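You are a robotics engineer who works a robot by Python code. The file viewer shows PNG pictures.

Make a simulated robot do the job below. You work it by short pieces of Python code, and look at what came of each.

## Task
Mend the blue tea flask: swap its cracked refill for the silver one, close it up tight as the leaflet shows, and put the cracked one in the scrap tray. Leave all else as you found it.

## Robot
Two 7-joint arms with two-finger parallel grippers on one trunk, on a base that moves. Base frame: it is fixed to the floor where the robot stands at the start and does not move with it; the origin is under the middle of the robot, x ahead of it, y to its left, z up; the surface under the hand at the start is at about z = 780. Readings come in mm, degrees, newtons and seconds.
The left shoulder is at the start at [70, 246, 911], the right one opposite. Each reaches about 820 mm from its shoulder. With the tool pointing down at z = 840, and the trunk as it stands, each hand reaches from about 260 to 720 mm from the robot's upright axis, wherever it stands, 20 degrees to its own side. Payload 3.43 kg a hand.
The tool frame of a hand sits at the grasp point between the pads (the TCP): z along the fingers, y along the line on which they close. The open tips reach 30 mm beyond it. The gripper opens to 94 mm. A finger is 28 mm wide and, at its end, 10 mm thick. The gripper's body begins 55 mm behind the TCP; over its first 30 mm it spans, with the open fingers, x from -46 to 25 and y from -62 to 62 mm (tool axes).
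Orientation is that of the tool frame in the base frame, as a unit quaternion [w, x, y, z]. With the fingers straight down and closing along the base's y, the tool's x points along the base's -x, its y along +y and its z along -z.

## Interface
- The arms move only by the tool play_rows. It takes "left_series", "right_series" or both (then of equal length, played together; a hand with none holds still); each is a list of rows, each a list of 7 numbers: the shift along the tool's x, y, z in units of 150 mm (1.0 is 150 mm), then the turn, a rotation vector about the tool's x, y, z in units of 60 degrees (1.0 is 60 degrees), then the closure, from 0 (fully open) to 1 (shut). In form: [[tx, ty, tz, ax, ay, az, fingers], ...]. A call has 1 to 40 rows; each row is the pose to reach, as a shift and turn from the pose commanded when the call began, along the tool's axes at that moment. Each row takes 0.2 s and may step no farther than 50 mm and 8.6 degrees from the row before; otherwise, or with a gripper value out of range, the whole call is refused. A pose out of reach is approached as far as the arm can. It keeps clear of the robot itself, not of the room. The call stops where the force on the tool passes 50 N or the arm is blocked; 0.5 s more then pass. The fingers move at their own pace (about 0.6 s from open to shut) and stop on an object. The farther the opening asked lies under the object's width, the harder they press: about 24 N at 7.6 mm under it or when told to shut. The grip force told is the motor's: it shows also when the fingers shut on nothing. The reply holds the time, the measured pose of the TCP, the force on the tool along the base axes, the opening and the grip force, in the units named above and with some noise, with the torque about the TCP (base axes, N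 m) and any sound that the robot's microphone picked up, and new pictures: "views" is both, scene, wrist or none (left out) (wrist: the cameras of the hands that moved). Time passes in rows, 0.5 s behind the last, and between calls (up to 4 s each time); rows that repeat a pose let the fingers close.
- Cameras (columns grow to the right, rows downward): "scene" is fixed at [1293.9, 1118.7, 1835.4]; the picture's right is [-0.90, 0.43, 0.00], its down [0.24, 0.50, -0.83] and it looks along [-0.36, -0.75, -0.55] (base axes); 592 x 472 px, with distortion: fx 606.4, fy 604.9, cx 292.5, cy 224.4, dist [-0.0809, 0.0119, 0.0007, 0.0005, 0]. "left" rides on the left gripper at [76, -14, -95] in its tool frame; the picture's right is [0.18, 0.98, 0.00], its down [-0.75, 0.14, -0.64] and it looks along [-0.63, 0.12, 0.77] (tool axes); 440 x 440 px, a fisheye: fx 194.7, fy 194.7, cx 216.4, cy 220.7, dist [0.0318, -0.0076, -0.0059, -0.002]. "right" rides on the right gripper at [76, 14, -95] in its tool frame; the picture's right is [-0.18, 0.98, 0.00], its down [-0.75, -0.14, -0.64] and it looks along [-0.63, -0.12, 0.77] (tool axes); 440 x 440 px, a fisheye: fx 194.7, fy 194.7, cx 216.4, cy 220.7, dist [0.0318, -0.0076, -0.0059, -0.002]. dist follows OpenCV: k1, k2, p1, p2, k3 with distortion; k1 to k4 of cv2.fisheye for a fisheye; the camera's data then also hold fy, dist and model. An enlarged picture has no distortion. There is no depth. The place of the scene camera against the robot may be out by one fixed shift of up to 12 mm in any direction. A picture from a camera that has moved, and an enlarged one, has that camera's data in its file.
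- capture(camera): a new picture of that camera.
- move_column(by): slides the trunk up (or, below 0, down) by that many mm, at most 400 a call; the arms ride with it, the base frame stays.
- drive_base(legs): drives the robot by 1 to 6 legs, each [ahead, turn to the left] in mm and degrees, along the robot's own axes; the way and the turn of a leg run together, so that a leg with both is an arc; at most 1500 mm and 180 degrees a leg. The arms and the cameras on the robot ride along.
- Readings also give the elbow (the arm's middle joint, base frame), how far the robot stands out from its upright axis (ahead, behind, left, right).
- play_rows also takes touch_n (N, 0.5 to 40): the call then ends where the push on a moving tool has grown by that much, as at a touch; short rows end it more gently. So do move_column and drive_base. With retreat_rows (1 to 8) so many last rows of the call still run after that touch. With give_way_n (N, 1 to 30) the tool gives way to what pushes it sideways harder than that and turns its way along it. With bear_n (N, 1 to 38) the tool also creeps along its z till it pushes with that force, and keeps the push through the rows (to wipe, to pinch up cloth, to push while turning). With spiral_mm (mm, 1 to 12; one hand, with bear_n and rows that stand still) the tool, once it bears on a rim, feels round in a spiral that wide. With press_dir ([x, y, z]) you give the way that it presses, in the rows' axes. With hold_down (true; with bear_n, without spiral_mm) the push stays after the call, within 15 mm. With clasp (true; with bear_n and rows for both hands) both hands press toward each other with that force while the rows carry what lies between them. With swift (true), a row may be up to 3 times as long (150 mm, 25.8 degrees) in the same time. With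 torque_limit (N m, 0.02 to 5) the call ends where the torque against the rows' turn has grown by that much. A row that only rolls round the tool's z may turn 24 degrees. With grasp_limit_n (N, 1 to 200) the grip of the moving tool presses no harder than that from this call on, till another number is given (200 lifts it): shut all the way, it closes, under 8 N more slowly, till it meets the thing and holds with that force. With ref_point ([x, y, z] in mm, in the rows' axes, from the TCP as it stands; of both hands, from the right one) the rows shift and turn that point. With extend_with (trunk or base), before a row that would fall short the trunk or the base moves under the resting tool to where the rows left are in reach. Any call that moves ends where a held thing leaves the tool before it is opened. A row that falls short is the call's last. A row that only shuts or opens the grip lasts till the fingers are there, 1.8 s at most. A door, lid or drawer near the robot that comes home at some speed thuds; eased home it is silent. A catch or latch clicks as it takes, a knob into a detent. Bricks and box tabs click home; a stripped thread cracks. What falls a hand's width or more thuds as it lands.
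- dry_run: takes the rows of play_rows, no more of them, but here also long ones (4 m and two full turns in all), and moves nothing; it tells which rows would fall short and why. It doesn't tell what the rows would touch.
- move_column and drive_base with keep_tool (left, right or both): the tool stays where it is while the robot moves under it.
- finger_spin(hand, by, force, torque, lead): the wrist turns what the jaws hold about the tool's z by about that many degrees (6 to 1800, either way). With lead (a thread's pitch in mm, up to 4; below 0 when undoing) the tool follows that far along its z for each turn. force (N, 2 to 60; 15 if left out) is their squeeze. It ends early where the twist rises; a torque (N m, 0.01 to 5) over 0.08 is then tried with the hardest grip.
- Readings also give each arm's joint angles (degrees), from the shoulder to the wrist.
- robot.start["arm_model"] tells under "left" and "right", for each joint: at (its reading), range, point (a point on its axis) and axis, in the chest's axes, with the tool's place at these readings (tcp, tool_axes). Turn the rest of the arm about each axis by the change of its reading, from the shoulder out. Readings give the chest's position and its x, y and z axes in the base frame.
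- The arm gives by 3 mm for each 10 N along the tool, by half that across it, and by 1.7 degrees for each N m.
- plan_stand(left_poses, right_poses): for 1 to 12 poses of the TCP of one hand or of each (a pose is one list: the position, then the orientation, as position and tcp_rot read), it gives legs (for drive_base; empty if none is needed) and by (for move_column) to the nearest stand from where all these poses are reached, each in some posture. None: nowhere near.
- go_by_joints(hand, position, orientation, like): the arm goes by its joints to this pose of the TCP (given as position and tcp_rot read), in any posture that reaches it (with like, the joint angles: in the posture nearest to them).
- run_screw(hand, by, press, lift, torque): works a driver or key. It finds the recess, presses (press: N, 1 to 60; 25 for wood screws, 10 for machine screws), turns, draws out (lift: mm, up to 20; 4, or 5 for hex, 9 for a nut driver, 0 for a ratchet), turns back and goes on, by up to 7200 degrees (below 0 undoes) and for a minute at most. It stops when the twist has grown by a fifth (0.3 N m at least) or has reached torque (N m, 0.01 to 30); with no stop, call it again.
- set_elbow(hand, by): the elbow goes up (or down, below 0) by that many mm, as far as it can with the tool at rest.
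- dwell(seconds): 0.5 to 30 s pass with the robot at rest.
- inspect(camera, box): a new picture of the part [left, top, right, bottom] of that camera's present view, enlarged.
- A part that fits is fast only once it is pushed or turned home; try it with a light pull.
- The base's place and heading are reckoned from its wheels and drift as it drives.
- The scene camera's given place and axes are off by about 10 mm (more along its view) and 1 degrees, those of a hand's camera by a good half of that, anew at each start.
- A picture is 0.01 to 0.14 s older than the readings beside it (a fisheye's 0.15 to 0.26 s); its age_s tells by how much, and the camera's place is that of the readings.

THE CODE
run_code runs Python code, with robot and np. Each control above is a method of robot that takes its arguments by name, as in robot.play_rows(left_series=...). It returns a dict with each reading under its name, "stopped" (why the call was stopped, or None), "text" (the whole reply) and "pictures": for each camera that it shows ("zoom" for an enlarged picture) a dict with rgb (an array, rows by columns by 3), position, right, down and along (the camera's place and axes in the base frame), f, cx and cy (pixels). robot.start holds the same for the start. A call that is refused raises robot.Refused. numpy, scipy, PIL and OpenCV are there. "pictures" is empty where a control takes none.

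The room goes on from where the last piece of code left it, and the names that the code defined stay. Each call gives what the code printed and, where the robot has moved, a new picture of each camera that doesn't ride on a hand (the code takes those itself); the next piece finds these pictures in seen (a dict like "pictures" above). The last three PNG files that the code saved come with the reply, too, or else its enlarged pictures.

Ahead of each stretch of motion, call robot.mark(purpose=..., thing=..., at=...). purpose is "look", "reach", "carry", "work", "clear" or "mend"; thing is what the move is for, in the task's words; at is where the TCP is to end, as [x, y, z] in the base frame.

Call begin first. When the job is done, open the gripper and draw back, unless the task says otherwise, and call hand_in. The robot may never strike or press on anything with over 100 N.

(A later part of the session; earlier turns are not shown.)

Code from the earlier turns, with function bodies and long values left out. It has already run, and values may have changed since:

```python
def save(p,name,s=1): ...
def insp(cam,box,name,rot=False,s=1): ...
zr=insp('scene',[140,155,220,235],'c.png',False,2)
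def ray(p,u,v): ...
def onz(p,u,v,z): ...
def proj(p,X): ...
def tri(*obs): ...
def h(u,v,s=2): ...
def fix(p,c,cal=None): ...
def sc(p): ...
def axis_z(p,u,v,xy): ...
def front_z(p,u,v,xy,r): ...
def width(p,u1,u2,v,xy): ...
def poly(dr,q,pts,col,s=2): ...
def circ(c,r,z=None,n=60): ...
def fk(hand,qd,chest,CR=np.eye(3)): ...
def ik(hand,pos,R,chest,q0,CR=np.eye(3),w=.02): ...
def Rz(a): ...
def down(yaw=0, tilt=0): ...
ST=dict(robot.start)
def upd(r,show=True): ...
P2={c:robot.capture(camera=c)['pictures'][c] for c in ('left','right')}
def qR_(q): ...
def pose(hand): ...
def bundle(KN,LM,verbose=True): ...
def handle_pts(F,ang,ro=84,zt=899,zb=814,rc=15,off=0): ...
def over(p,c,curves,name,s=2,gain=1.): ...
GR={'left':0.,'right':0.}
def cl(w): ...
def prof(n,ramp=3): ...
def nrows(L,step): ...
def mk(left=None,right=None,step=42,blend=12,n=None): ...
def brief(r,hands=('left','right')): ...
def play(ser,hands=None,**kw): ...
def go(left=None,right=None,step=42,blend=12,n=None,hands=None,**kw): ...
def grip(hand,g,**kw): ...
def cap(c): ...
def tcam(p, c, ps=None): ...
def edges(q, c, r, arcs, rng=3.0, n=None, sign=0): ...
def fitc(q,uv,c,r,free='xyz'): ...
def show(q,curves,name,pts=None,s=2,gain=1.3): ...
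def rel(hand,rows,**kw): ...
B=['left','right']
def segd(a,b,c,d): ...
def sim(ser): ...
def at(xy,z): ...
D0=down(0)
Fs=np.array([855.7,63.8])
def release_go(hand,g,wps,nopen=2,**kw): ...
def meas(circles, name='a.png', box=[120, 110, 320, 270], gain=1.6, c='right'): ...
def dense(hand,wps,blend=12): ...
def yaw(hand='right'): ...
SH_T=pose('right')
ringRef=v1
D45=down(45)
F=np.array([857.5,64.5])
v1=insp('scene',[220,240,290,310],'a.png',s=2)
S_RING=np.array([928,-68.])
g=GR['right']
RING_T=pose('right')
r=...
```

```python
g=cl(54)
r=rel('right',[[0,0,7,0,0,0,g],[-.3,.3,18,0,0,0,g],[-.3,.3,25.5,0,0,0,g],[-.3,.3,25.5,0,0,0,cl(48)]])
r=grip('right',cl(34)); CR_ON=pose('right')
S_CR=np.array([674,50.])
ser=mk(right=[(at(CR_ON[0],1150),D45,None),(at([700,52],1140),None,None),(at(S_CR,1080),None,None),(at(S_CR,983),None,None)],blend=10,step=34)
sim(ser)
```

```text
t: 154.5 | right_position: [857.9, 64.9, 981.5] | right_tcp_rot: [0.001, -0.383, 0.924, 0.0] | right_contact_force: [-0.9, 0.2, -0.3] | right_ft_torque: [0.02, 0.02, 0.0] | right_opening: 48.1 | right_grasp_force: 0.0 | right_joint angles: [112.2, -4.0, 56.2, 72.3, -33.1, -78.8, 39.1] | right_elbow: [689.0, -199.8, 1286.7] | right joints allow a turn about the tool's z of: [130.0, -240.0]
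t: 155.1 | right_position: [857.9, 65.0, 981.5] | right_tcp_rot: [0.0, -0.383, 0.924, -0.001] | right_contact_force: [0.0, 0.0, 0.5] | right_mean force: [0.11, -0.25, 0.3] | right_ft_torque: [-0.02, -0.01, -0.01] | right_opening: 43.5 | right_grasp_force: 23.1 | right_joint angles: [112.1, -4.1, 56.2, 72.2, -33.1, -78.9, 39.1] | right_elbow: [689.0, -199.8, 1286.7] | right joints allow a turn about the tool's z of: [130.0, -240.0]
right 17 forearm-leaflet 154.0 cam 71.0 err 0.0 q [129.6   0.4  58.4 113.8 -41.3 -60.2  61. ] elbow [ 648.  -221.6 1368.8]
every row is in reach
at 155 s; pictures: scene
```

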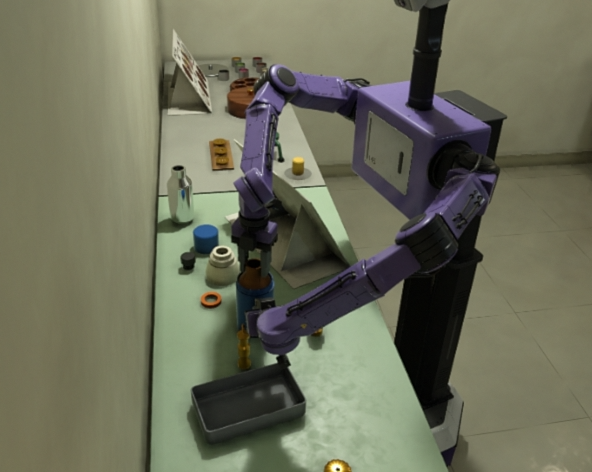

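```python
robot.mark(purpose='carry',thing='cracked refill',at=at(S_CR,974).tolist())
r=go(right=[(at(CR_ON[0],1158),D45,None),(at([705,52],1140),None,None),(at(S_CR,1080),None,None),(at(S_CR,985),None,None)],blend=10,step=28,hands=B)
g=GR['right']
v0=insp('right',[120,90,320,270],'c.png',s=2)
if not r['stopped']: r=rel('right',[[0,0,z,0,0,0,g] for z in np.arange(2,23,2)],touch_n=3)
v1=insp('scene',[220,220,360,340],'a.png',s=2)
v2=insp('right',[120,90,320,270],'b.png',s=2)
```

```text
t: 159.6 | left_position: [875.3, 153.2, 898.2] | left_tcp_rot: [0.311, 0.672, 0.55, -0.385] | left_contact_force: [-0.8, -0.1, 0.9] | left_ft_torque: [-0.06, -0.04, -0.03] | left_opening: 13.8 | left_grasp_force: 24.1 | left_joint angles: [96.0, 37.9, 43.0, 74.2, 23.1, -70.5, -101.0] | left_elbow: [661.1, 409.9, 1198.6] | right_position: [674.2, 48.9, 984.3] | right_tcp_rot: [0.003, -0.382, 0.924, 0.002] | right_contact_force: [-1.2, 0.3, -2.1] | right_ft_torque: [-0.03, 0.02, -0.02] | right_opening: 43.5 | right_grasp_force: 23.5 | right_joint angles: [129.4, 1.2, 58.9, 114.6, -42.1, -60.4, 61.8] | right_elbow: [647.9, -224.4, 1368.4] | right joints allow a turn about the tool's z of: [110.0, -290.0]
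t: 161.9 | right_position: [674.3, 50.5, 972.6] | right_tcp_rot: [0.003, -0.382, 0.924, 0.002] | right_contact_force: [-0.2, 0.7, -1.5] | right_ft_torque: [-0.01, 0.01, 0.0] | right_opening: 43.5 | right_grasp_force: 22.8 | right_joint angles: [128.4, -0.2, 57.7, 113.9, -43.5, -58.6, 61.7] | right_elbow: [652.0, -221.5, 1364.8] | right joints allow a turn about the tool's z of: [90.0, -290.0] | stopped in row 9 (right hand): the force on the tool changed by as much as was asked; the commanded pose now lies on the row's line, as far along as the tool got
at 162 s; pictures: scene, c.png, a.png, b.png
```

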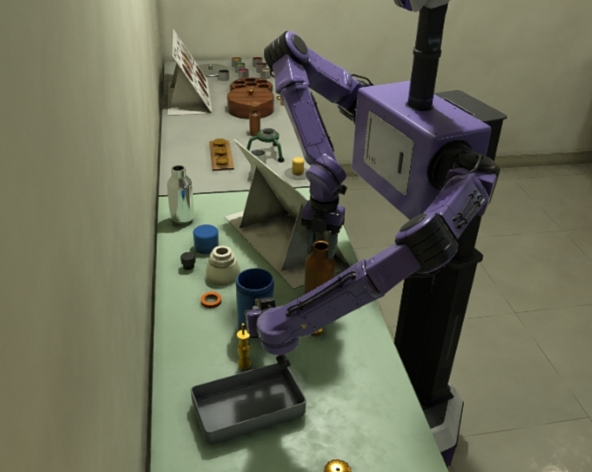

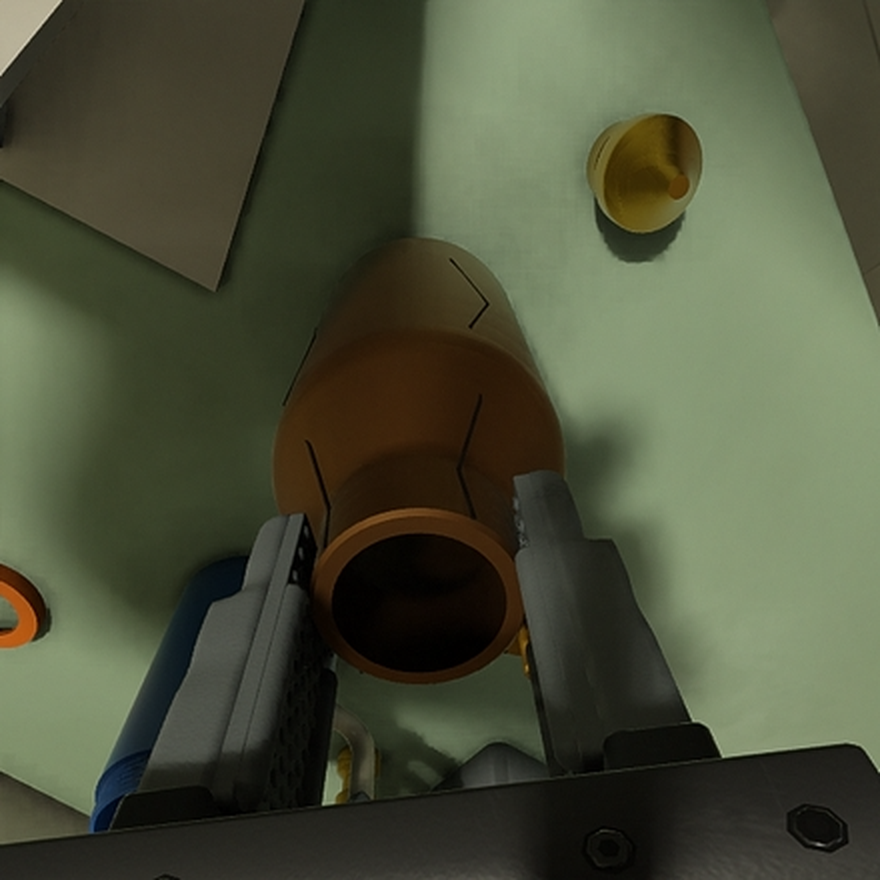

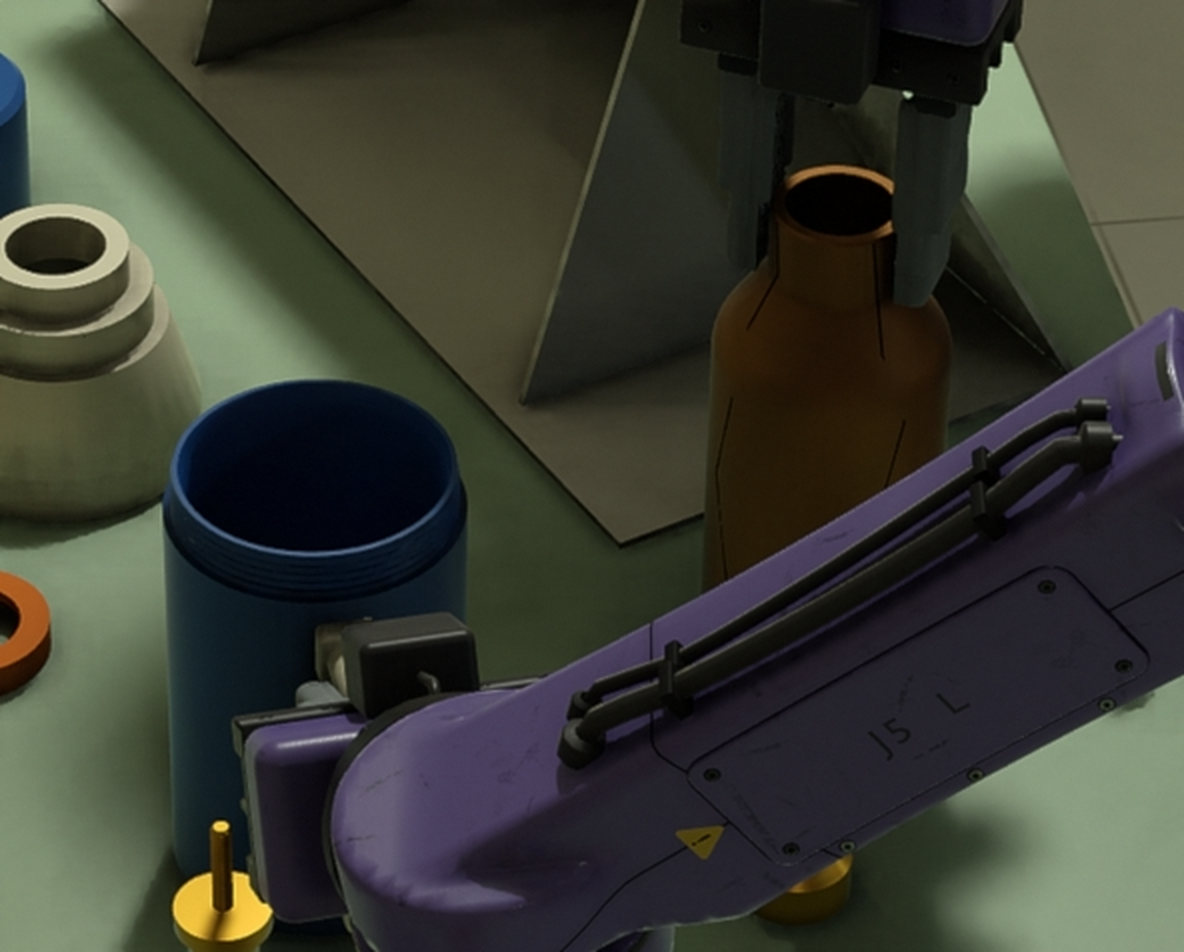

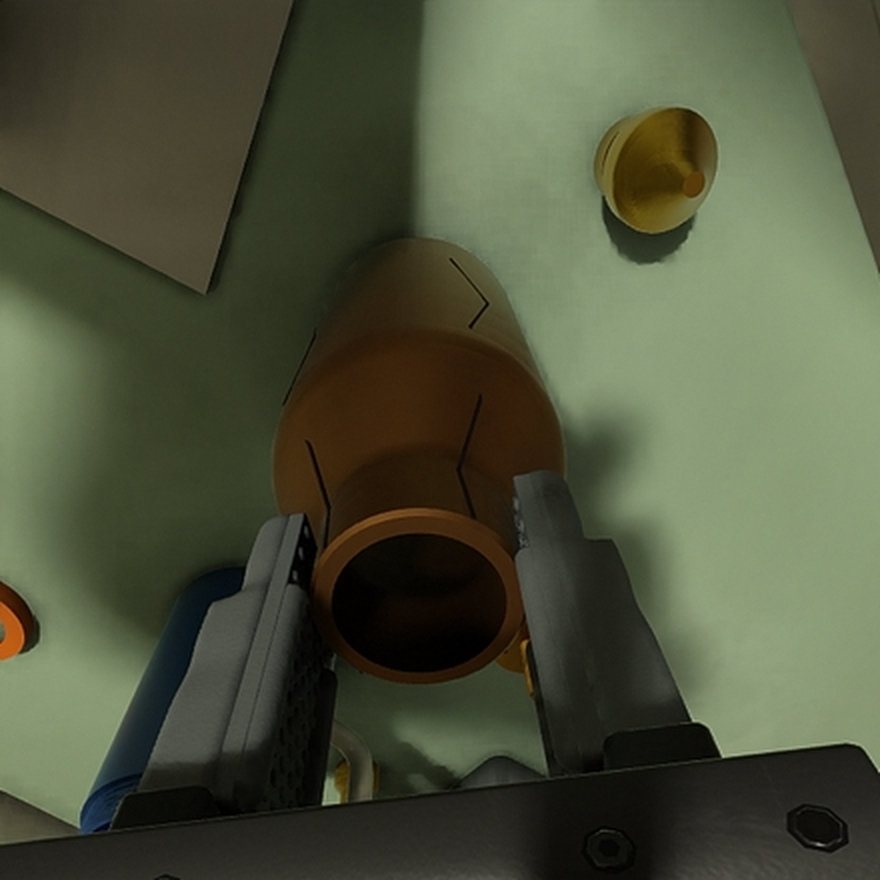

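```python
CR_T=pose('right'); crHeld=v2
a=onz(sc(zr),*h(572,158),963); b=onz(fix(P2['right'],'right'),*h(210,278),963); print(a,b)
SV=a[:2]+[1.5,1]
robot.mark(purpose='reach',thing='silver refill',at=at(SV,973).tolist())
r=release_go('right',cl(60),[(at(CR_T[0],1060),None,None),(at([720,10],1115),None,cl(64)),(at([860,-380],1080),down(5),None),(at(SV,1045),D0,None),(at(SV,1003),None,None)],nopen=1,blend=16)
q,o=meas([(962,17.2,[(0,360)],6,'xyz',(0,0))],box=[130,100,310,280],gain=1.3)
v1=insp('scene',[220,220,360,340],'b.png',s=1)
```

```text
[ 877.9 -480.7  963. ] [ 875.4 -484.1  963. ]
t: 166.6 | right_position: [879.5, -481.4, 1003.6] | right_tcp_rot: [-0.002, -0.003, 1.0, -0.003] | right_contact_force: [0.0, -0.4, 0.4] | right_ft_torque: [-0.02, 0.02, -0.05] | right_opening: 62.6 | right_grasp_force: 0.1 | right_joint angles: [129.3, 59.3, 32.5, 78.7, -40.8, -87.4, 30.9] | right_elbow: [556.1, -485.8, 1279.1] | right joints allow a turn about the tool's z of: [200.0, -210.0]
tool [-1.4 -1.8 43.  17.2] err 0.05 120 world [ 880.8 -483.5  960.6]
at 167 s; pictures: scene, a.png, b.png
```

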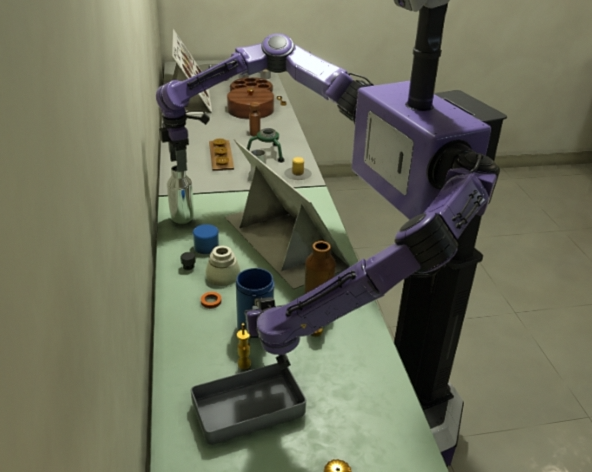

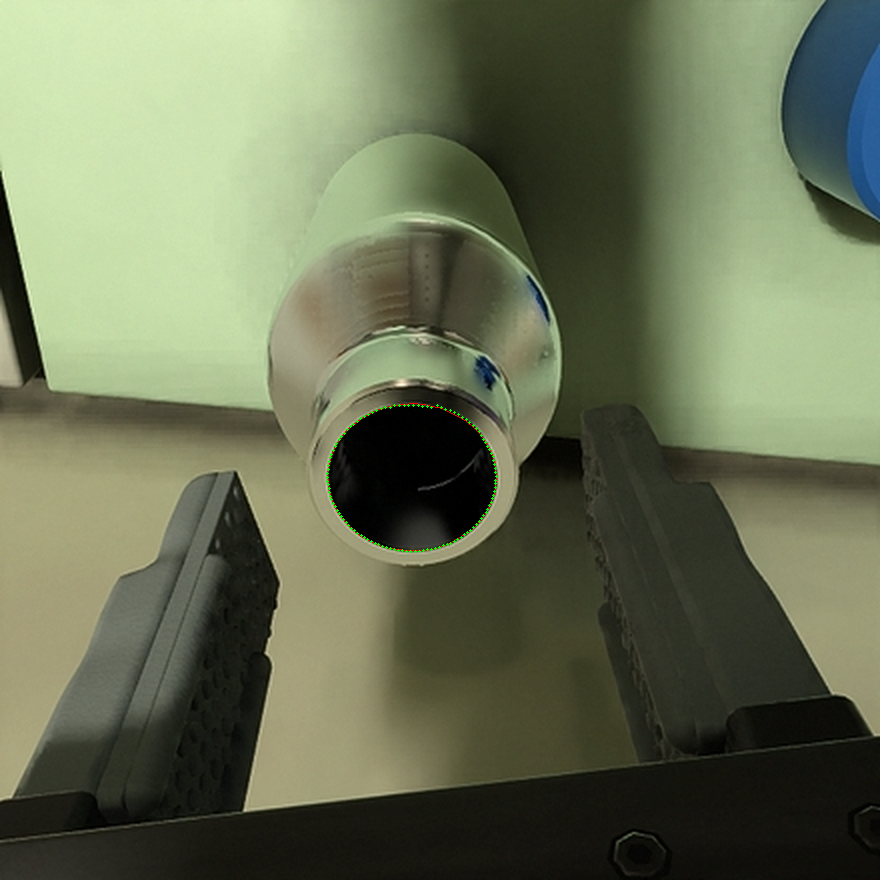

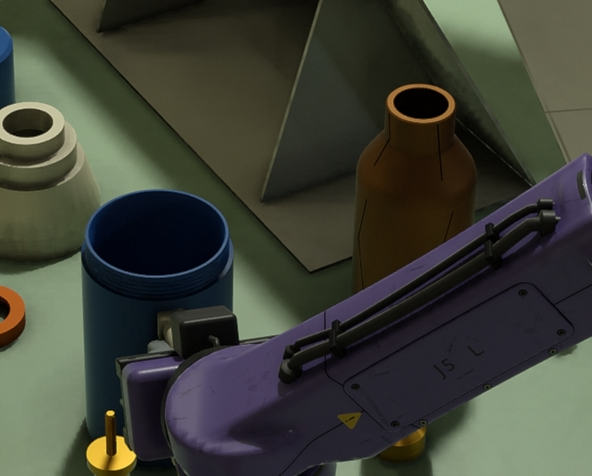

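```python
g=cl(56)
r=rel('right',[[-.6,-.8,8,0,0,0,g],[-1.3,-1.4,21,0,0,0,g],[-1.3,-1.4,30.5,0,0,0,g],[-1.3,-1.4,30.5,0,0,0,cl(48)]])
r=grip('right',cl(34))
if 41<ST['right_opening']<46:
    robot.mark(purpose='carry',thing='silver refill',at=at(F,981).tolist())
    p=pose('right')[0]
    r=go(right=[(at(p,1060),D0,None),(at([875,-380],1120),down(8),None),(at([858,20],1158),down(43),None),(at(F,1152),D45,None),(at(F,1130),None,None)],blend=16,step=36)
    pp=pose('right'); 
    v2=insp('right',[150,90,290,230],'a.png'); q=tcam(v2,'right')
    show(q,[circ((0,0,pp[0][2]-926.5),41),circ((0,0,178),38)],'a.png')
    v1=insp('scene',[210,200,300,300],'b.png',s=2)
    v3=insp('left',[150,180,290,290],'c.png',True,s=2)
```

```text
t: 168.1 | right_position: [881.3, -481.1, 972.3] | right_tcp_rot: [-0.002, -0.003, 1.0, -0.003] | right_contact_force: [-0.2, 0.9, 0.5] | right_ft_torque: [-0.01, -0.03, 0.02] | right_opening: 48.5 | right_grasp_force: 0.1 | right_joint angles: [124.9, 58.1, 32.3, 77.2, -41.9, -82.3, 28.4] | right_elbow: [565.2, -480.5, 1270.8] | right joints allow a turn about the tool's z of: [200.0, -210.0]
t: 168.8 | right_position: [880.8, -481.0, 972.4] | right_tcp_rot: [-0.002, -0.003, 1.0, -0.003] | right_contact_force: [0.7, -0.6, 1.1] | right_mean force: [0.52, -0.58, 0.31] | right_ft_torque: [0.03, 0.01, 0.0] | right_opening: 43.0 | right_grasp_force: 20.7 | right_joint angles: [125.0, 58.2, 32.2, 77.4, -42.0, -82.2, 28.5] | right_elbow: [564.0, -481.2, 1269.1] | right joints allow a turn about the tool's z of: [200.0, -210.0]
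t: 173.4 | right_position: [859.3, 64.2, 1132.9] | right_tcp_rot: [0.0, -0.383, 0.924, 0.003] | right_contact_force: [-0.1, -0.2, -1.0] | right_ft_torque: [0.0, 0.0, 0.01] | right_opening: 43.1 | right_grasp_force: 20.5 | right_joint angles: [125.9, -3.2, 61.3, 66.4, -14.9, -97.5, 40.9] | right_elbow: [656.2, -203.1, 1354.4] | right joints allow a turn about the tool's z of: [110.0, -260.0]
at 173 s; pictures: scene, a.png, b.png, c.png
```

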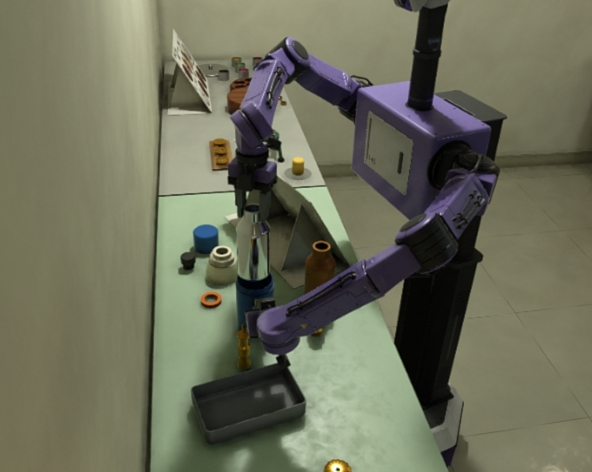

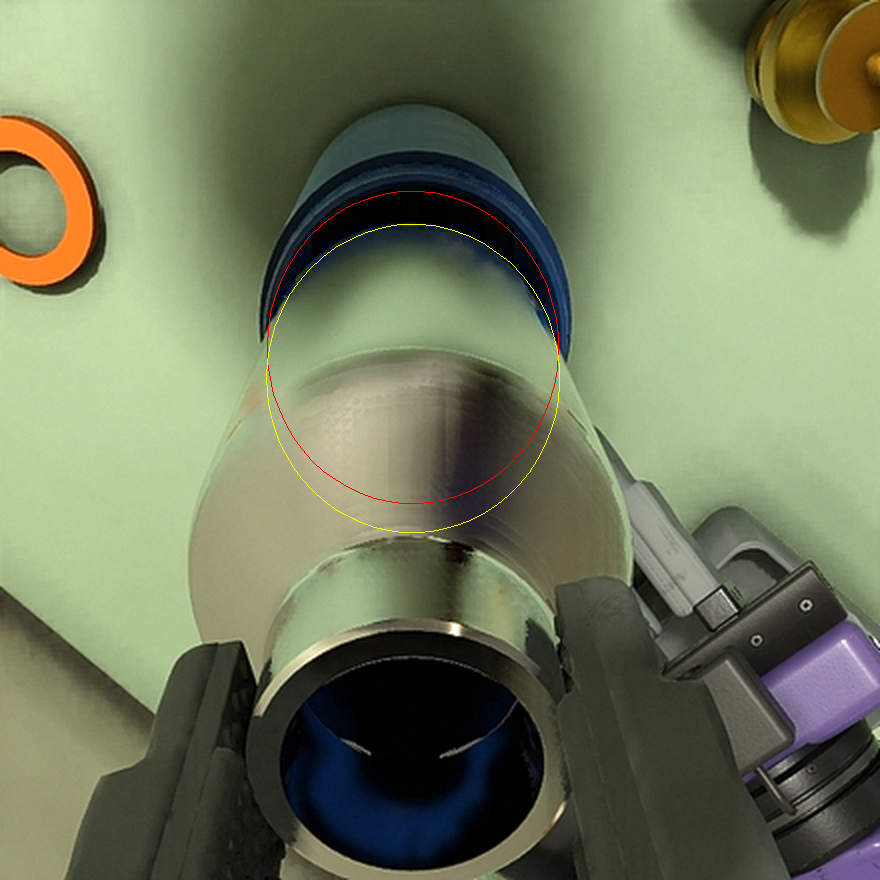

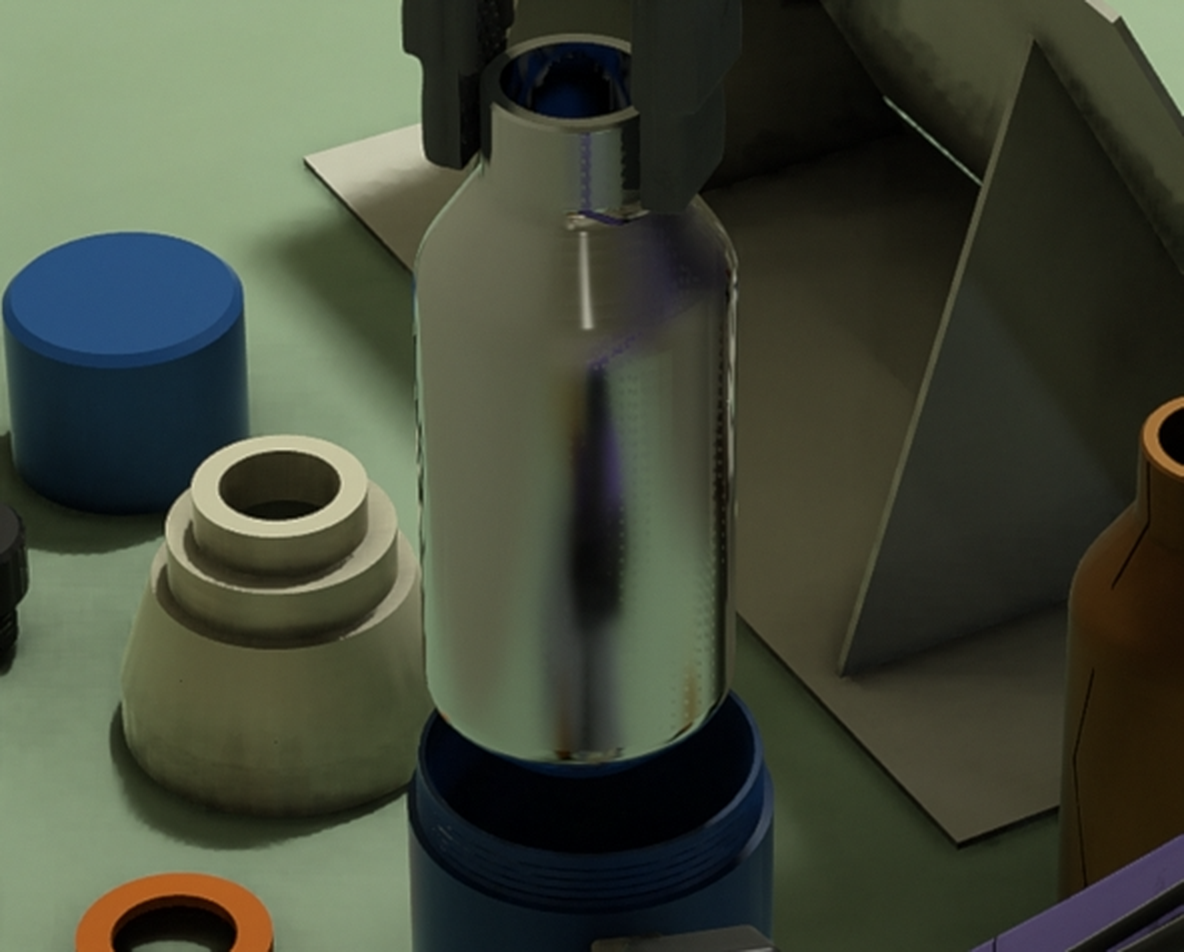

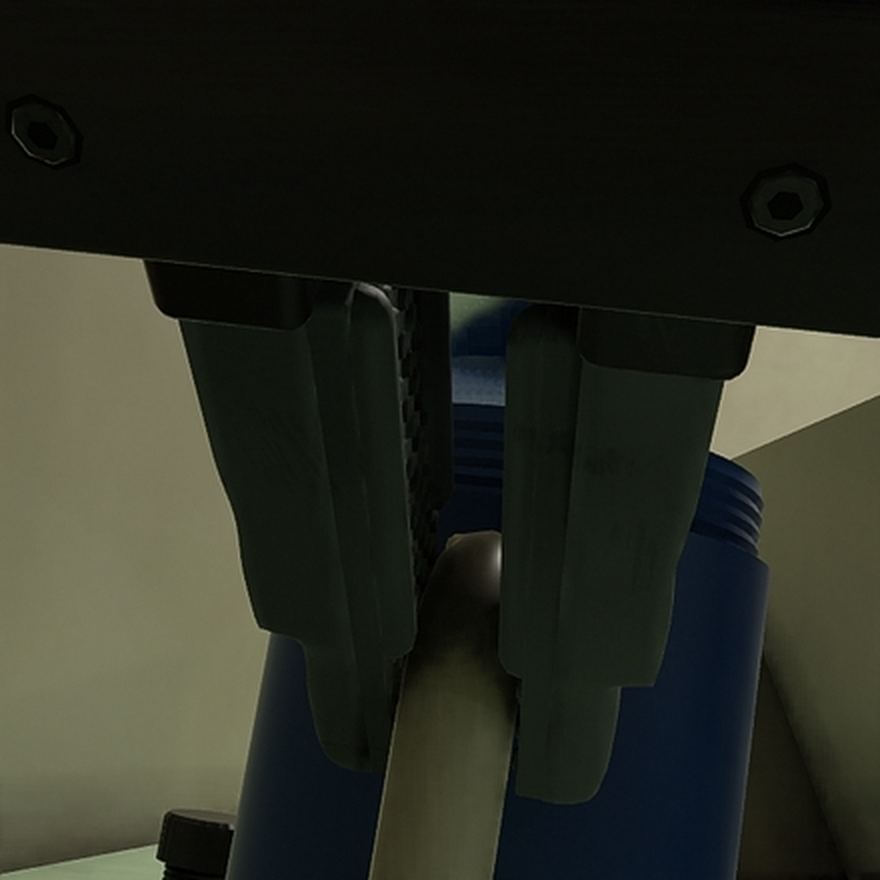

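```python
g=GR['right']
r=rel('right',[[.3,1.0,z,0,0,0,g] for z in [6,20,40,60,80,100,120,135,142,146,149,152,155]],touch_n=5,hands=B)
v1=insp('scene',[220,240,290,310],'b.png',s=2)
q,o=meas([(972,17.2,[(0,360)],3,'xyz',(0,0)),(926.5,41,[(-60,60)],1.5,'xy',(0,0))],box=[140,130,300,280],gain=1.4)
```

```text
t: 180.5 | left_position: [875.4, 153.3, 898.2] | left_tcp_rot: [0.313, 0.672, 0.55, -0.385] | left_contact_force: [-0.3, 1.2, 0.4] | left_ft_torque: [0.04, -0.08, 0.04] | left_opening: 13.8 | left_grasp_force: 24.2 | left_joint angles: [96.0, 38.0, 43.0, 74.2, 23.1, -70.5, -101.0] | left_elbow: [661.1, 409.9, 1198.6] | right_position: [858.8, 65.0, 983.9] | right_tcp_rot: [0.0, -0.383, 0.924, 0.003] | right_contact_force: [-0.3, 0.5, -1.8] | right_ft_torque: [-0.03, 0.05, 0.01] | right_opening: 43.1 | right_grasp_force: 21.4 | right_joint angles: [113.6, -4.9, 54.2, 72.0, -30.7, -77.3, 37.2] | right_elbow: [685.6, -195.9, 1293.6] | right joints allow a turn about the tool's z of: [110.0, -230.0] | stopped in row 13 (right hand): the force on the tool changed by as much as was asked; the commanded pose now lies on the row's line, as far along as the tool got
tool [ 1.6 -0.3 10.7 17.2] err 0.04 120 world [857.8  63.7 973.2]
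tool [-0.2  0.9 57.4 41. ] err 0.11 40 world [858.2  66.1 926.5]
at 180 s; pictures: scene, b.png, a.png
```

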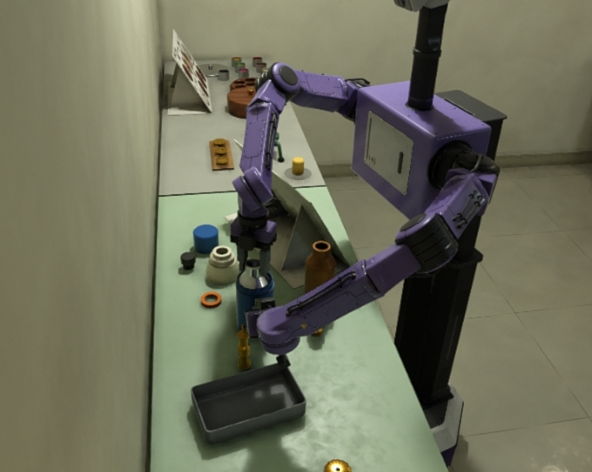

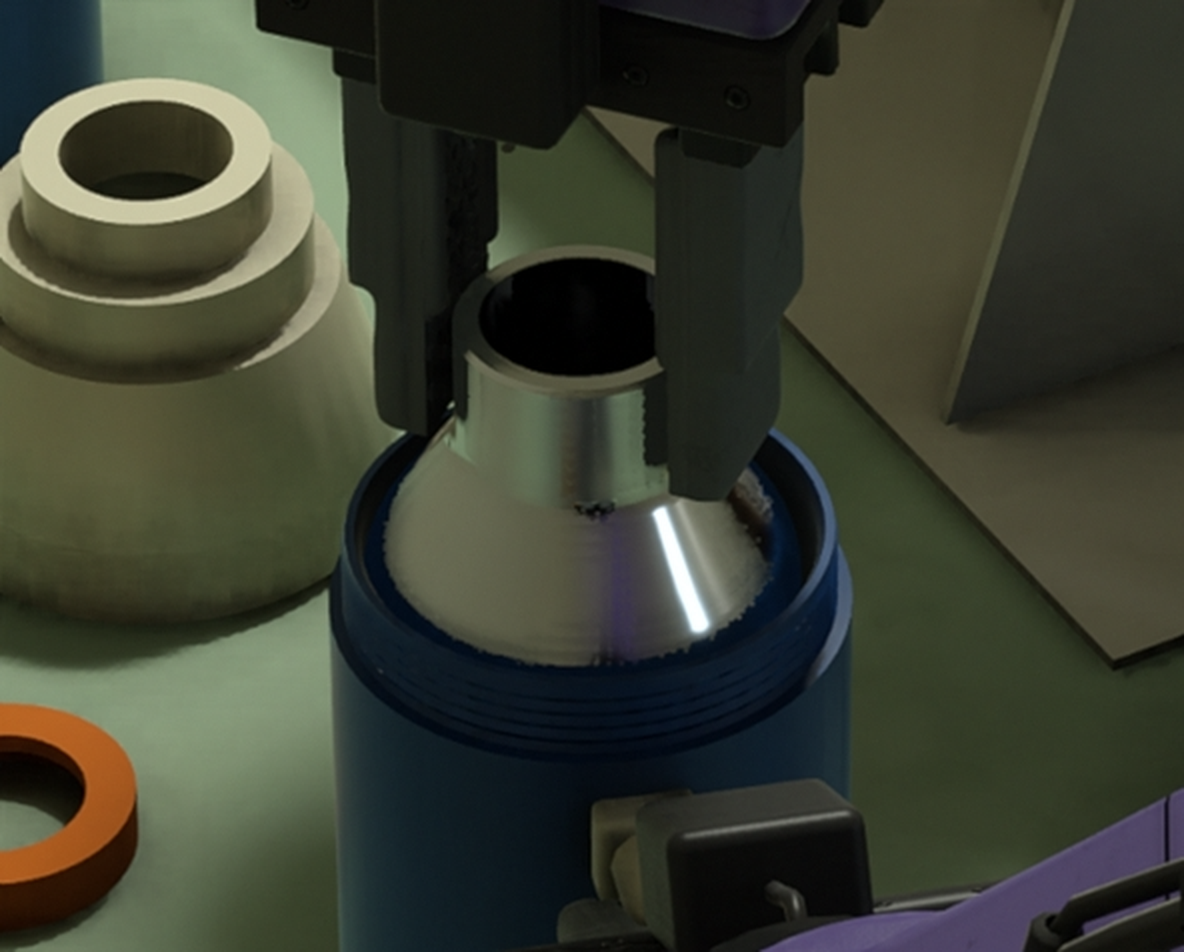

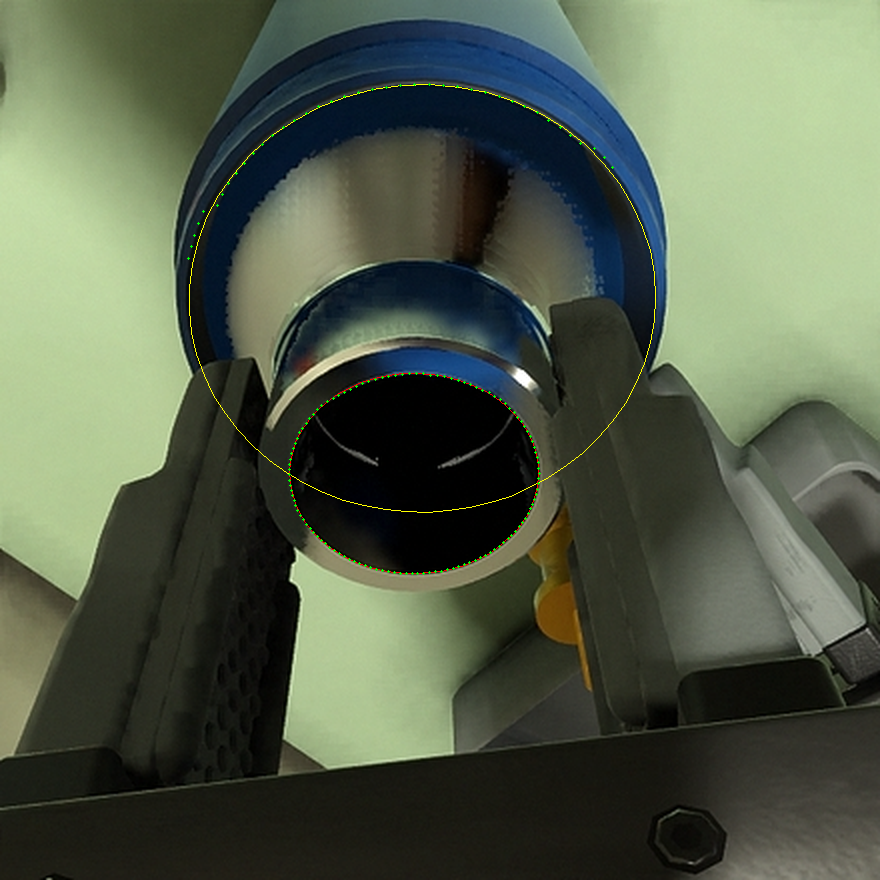

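```python
robot.mark(purpose='work',thing='silver refill',at=[859,66,982])
r=rel('right',[[-.5,.6,.5,0,0,0,g],[-1.0,1.2,1,0,0,0,g],[-1.0,1.2,1,0,0,0,g],[-1.0,1.2,1,0,0,0,g]],bear_n=4,hands=B)
v1=insp('scene',[220,240,290,310],'b.png',s=2)
q,o=meas([(972,17.2,[(0,360)],3,'xyz',(0,0)),(926.5,41,[(-60,60)],1.5,'xy',(0,0))],box=[140,130,300,280],gain=1.4)
def scmouth(p,r=17.2,z=972,arcs=[(0,360)],rng=2.5):
    q=sc(p); x=np.r_[Fs,z,r]
    for rg in (rng,1.):
        e=edges(q,x[:3],x[3],arcs,rg,sign=1); x,err=fitc(q,e,x[:3],x[3],'xy')
    return x,err
print(scmouth(v1,arcs=[(-140,100)]),scmouth(ringRef,17.35,975.7,[(-20,160)]))
```

```text
t: 181.5 | left_position: [875.2, 153.3, 898.2] | left_tcp_rot: [0.313, 0.672, 0.55, -0.385] | left_contact_force: [-0.1, 2.4, 0.3] | left_mean force: [0.21, 0.73, 0.41] | left_ft_torque: [0.0, 0.0, 0.01] | left_opening: 13.8 | left_grasp_force: 24.5 | left_joint angles: [96.0, 38.0, 43.0, 74.2, 23.1, -70.4, -101.1] | left_elbow: [661.1, 409.9, 1198.6] | right_position: [857.9, 65.7, 983.1] | right_tcp_rot: [0.001, -0.382, 0.924, -0.001] | right_contact_force: [0.4, -1.9, 1.9] | right_mean force: [0.71, -0.81, 4.11] | right_ft_torque: [-0.17, 0.01, 0.02] | right_opening: 43.1 | right_grasp_force: 21.0 | right_joint angles: [113.7, -5.3, 54.1, 71.8, -30.6, -77.4, 37.5] | right_elbow: [683.3, -193.0, 1295.7] | right joints allow a turn about the tool's z of: [110.0, -230.0]
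tool [ 1.7 -0.3 10.6 17.2] err 0.04 120 world [857.   64.3 972.4]
tool [ 0.8 -0.3 56.6 41. ] err 0.13 40 world [857.8  64.9 926.5]
(array([856.4,  64. , 972. ,  17.2]), 0.12) (array([855.7,  63.6, 975.7,  17.4]), 0.02)
at 181 s; pictures: scene, b.png, a.png
```

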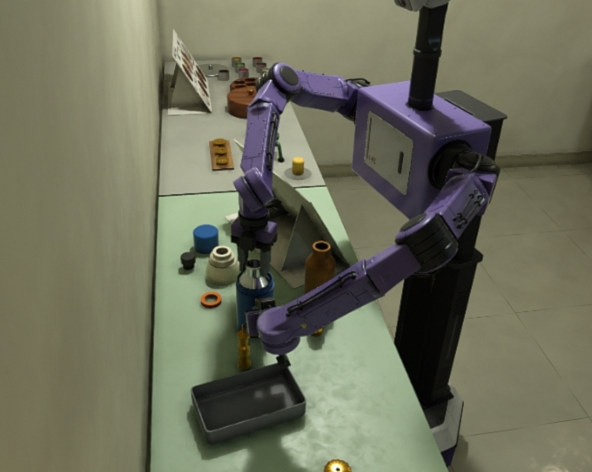

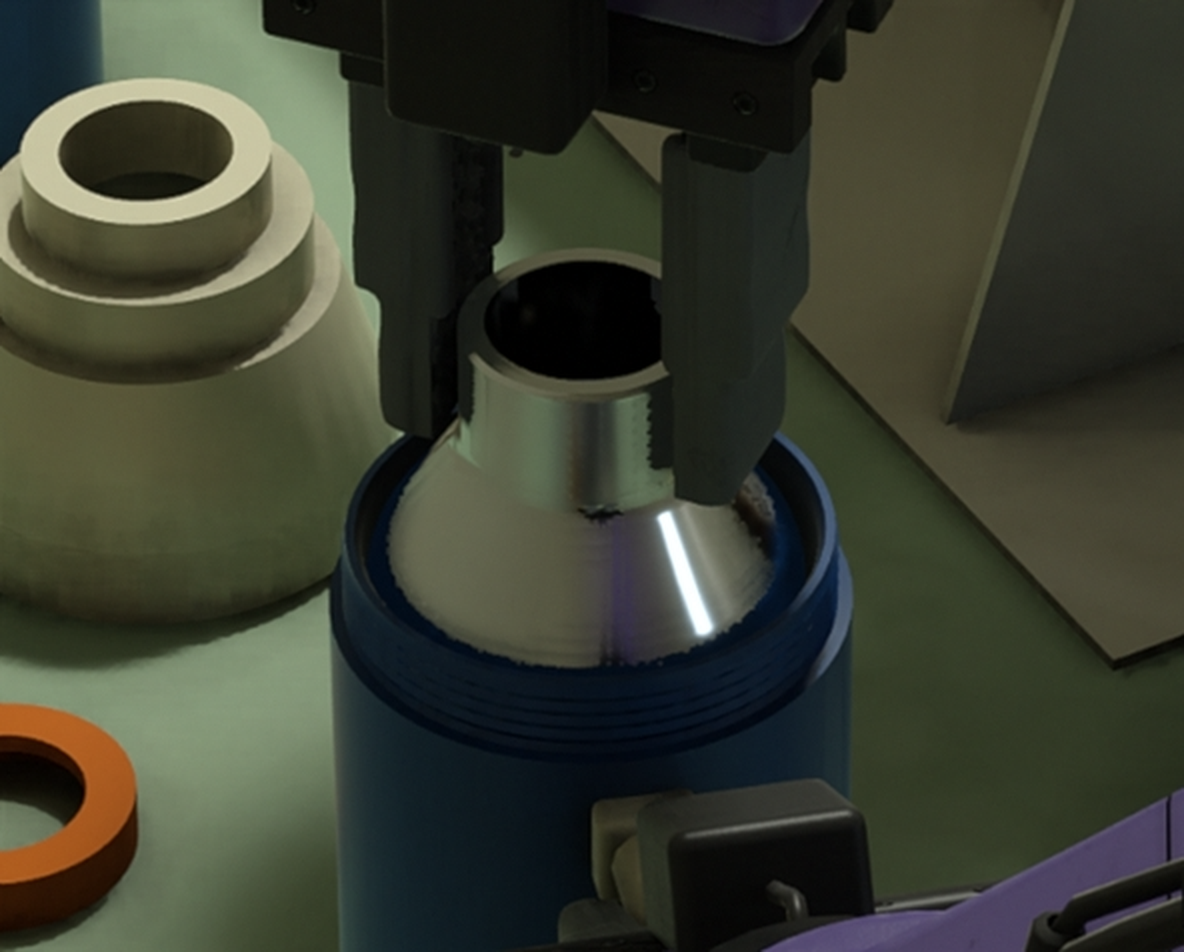

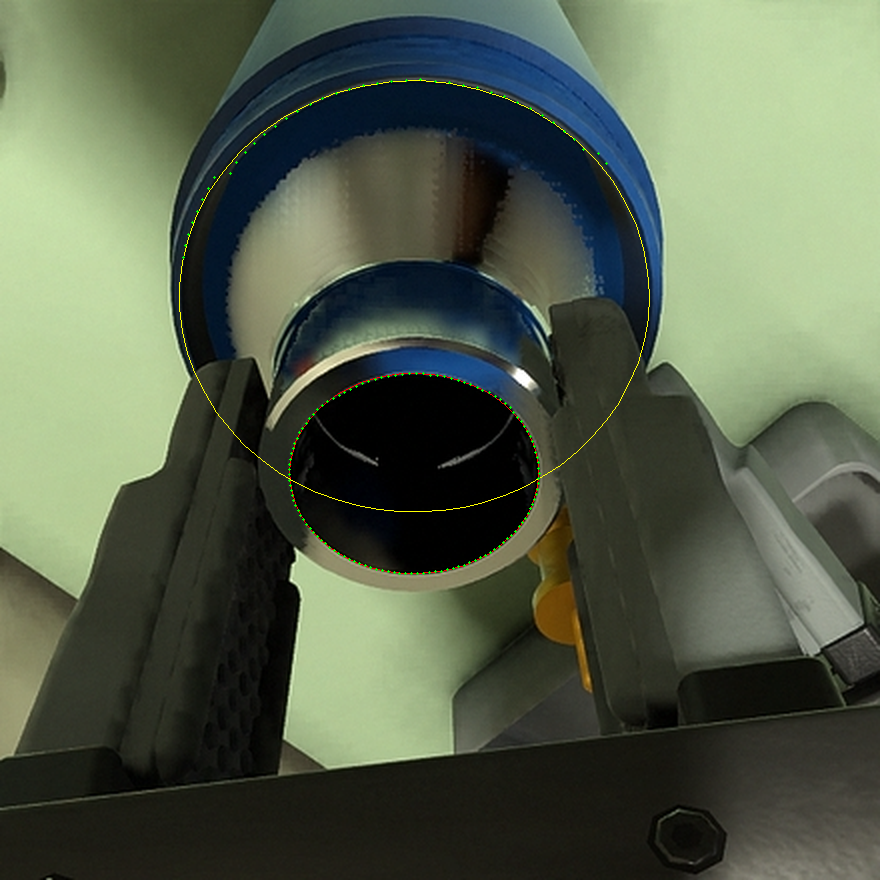

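```python
robot.mark(purpose='reach',thing='seal ring',at=RING_T[0].tolist())
p=pose('right')[0]
r=release_go('right',cl(60),[(at(p,1028),D45,None),(at([915,-45],1015),None,cl(68)),(at(RING_T[0],900),None,None),(at(RING_T[0],830),None,None)],nopen=1,blend=14)
q,o=meas([(790,17.35,[(0,360)],4,'xyz',(0,0))],box=[140,130,300,280],gain=1.4)
v1=insp('scene',[220,240,290,310],'b.png',s=2); print(scmouth(v1))
```

```text
t: 185.0 | right_position: [927.5, -65.5, 828.2] | right_tcp_rot: [-0.001, -0.383, 0.924, 0.001] | right_contact_force: [-0.3, 0.5, -0.4] | right_ft_torque: [-0.02, 0.03, 0.01] | right_opening: 67.3 | right_grasp_force: 0.1 | right_joint angles: [93.3, 4.8, 47.1, 59.8, -43.7, -66.1, 17.5] | right_elbow: [705.2, -248.3, 1193.9] | right joints allow a turn about the tool's z of: [190.0, -200.0]
tool [ 0.2 -3.7 44.  17.4] err 0.03 120 world [929.8 -68.2 784.2]
(array([857.6,  64.4, 972. ,  17.2]), 0.13)
at 185 s; pictures: scene, a.png, b.png
```

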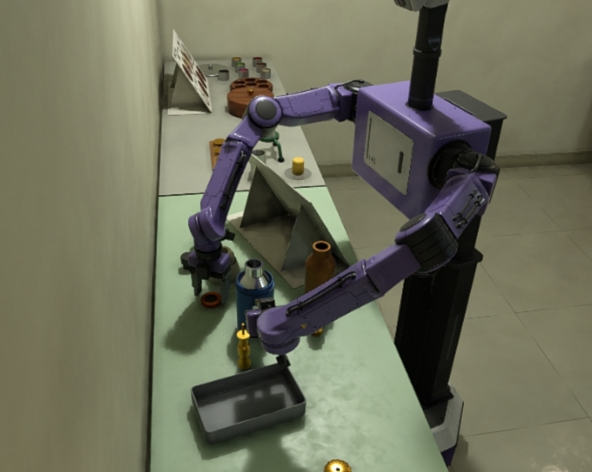

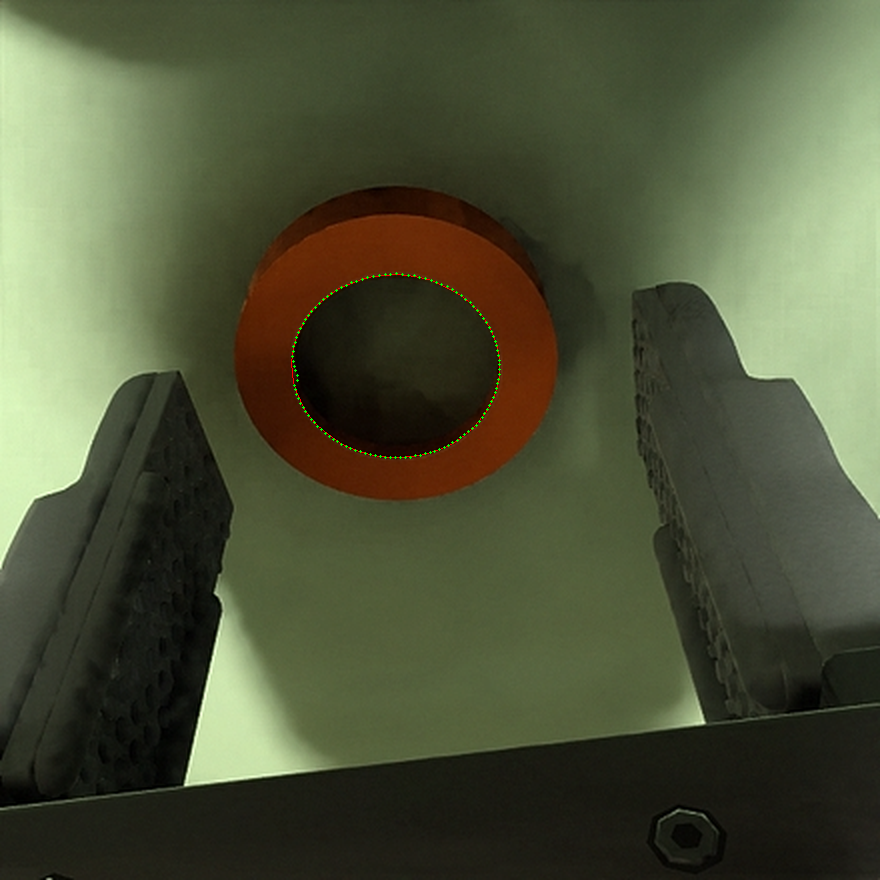

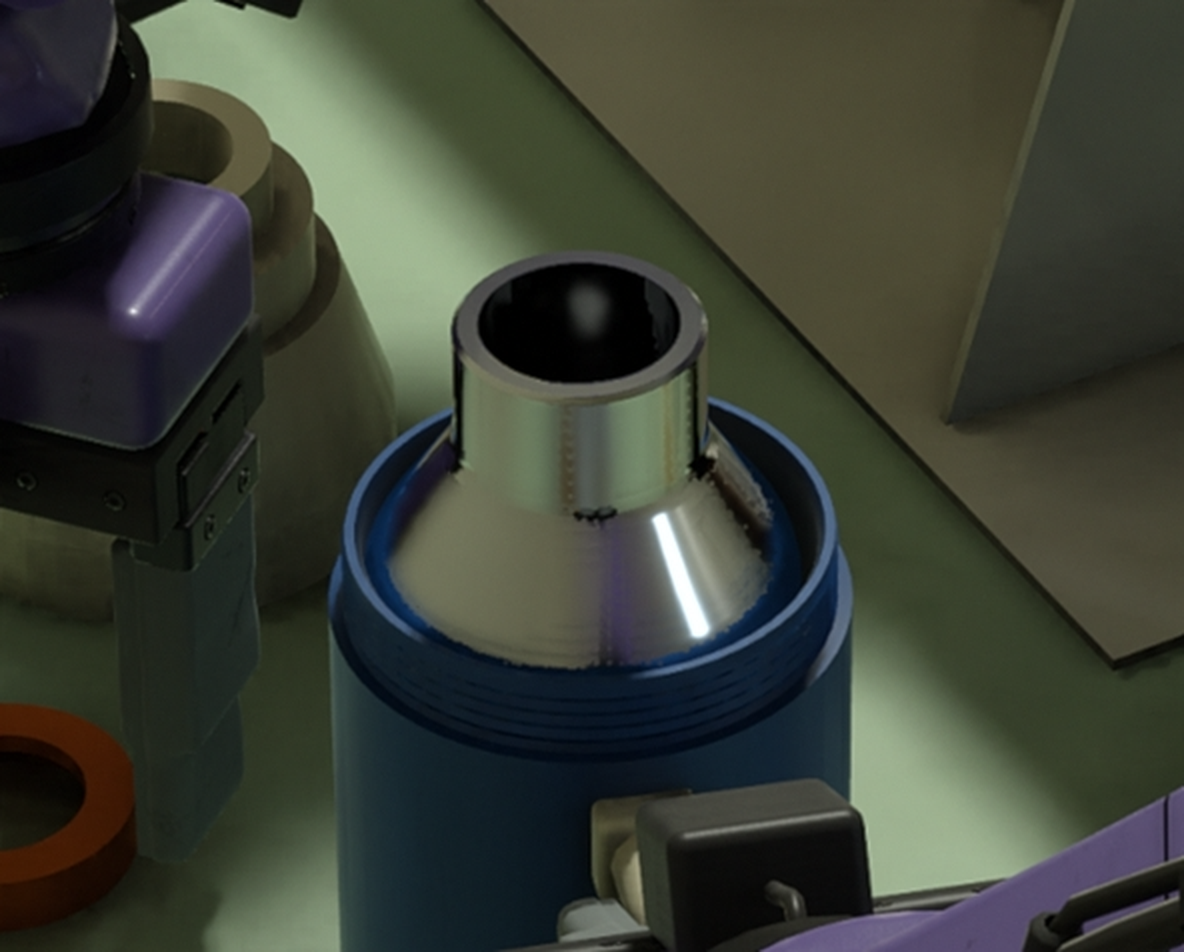

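```python
g=cl(66); silverRef=v1
r=rel('right',[[0,-1.2,5,0,0,0,g],[.3,-2.2,12,0,0,0,g],[.3,-2.2,16.8,0,0,0,g],[.3,-2.2,16.8,0,0,0,cl(58)]])
r=grip('right',cl(44))
q,o=meas([(791,17.35,[(0,360)],3,'xyz',(0,0))],box=[140,130,300,280],gain=1.4); RT=o[0]
if 51<ST['right_opening']<55:
    M=F+[1.6,.7]; T=M-(D45@np.r_[RT[:2],0])[:2]
    robot.mark(purpose='carry',thing='seal ring',at=at(T,996).tolist())
    p=pose('right')[0]
    r=go(right=[(at(p,900),D45,None),(at([905,-25],1025),None,None),(at(T,1034),None,None),(at(T,1012),None,None)],blend=14,step=36)
    v2=insp('right',[160,150,280,270],'b.png',s=2)
    v1=insp('scene',[220,240,290,310],'c.png',s=2)
```

```text
t: 186.5 | right_position: [927.1, -66.4, 811.5] | right_tcp_rot: [-0.001, -0.383, 0.924, 0.001] | right_contact_force: [-0.7, -0.9, 0.3] | right_ft_torque: [0.0, -0.01, -0.02] | right_opening: 58.5 | right_grasp_force: 0.1 | right_joint angles: [90.7, 3.9, 46.5, 56.9, -43.9, -65.0, 15.9] | right_elbow: [707.5, -242.2, 1178.5] | right joints allow a turn about the tool's z of: [190.0, -200.0]
t: 187.1 | right_position: [927.4, -66.3, 811.4] | right_tcp_rot: [-0.002, -0.383, 0.924, 0.001] | right_contact_force: [0.9, -0.3, 1.2] | right_mean force: [-0.5, 0.07, 0.35] | right_ft_torque: [0.01, -0.04, -0.02] | right_opening: 52.8 | right_grasp_force: 21.0 | right_joint angles: [90.7, 3.8, 46.4, 56.8, -43.9, -65.0, 15.9] | right_elbow: [707.5, -242.2, 1178.5] | right joints allow a turn about the tool's z of: [190.0, -200.0]
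tool [ 0.3 -0.5 21.9 17.4] err 0.04 120 world [927.4 -66.8 789.5]
t: 190.2 | right_position: [859.0, 64.9, 1010.8] | right_tcp_rot: [0.002, -0.383, 0.924, 0.0] | right_contact_force: [0.1, -0.7, 0.3] | right_ft_torque: [0.0, 0.01, 0.0] | right_opening: 52.8 | right_grasp_force: 21.3 | right_joint angles: [116.6, -4.2, 55.3, 72.5, -28.0, -79.9, 37.7] | right_elbow: [676.1, -200.1, 1315.0] | right joints allow a turn about the tool's z of: [110.0, -240.0]
at 190 s; pictures: scene, a.png, b.png, c.png
```

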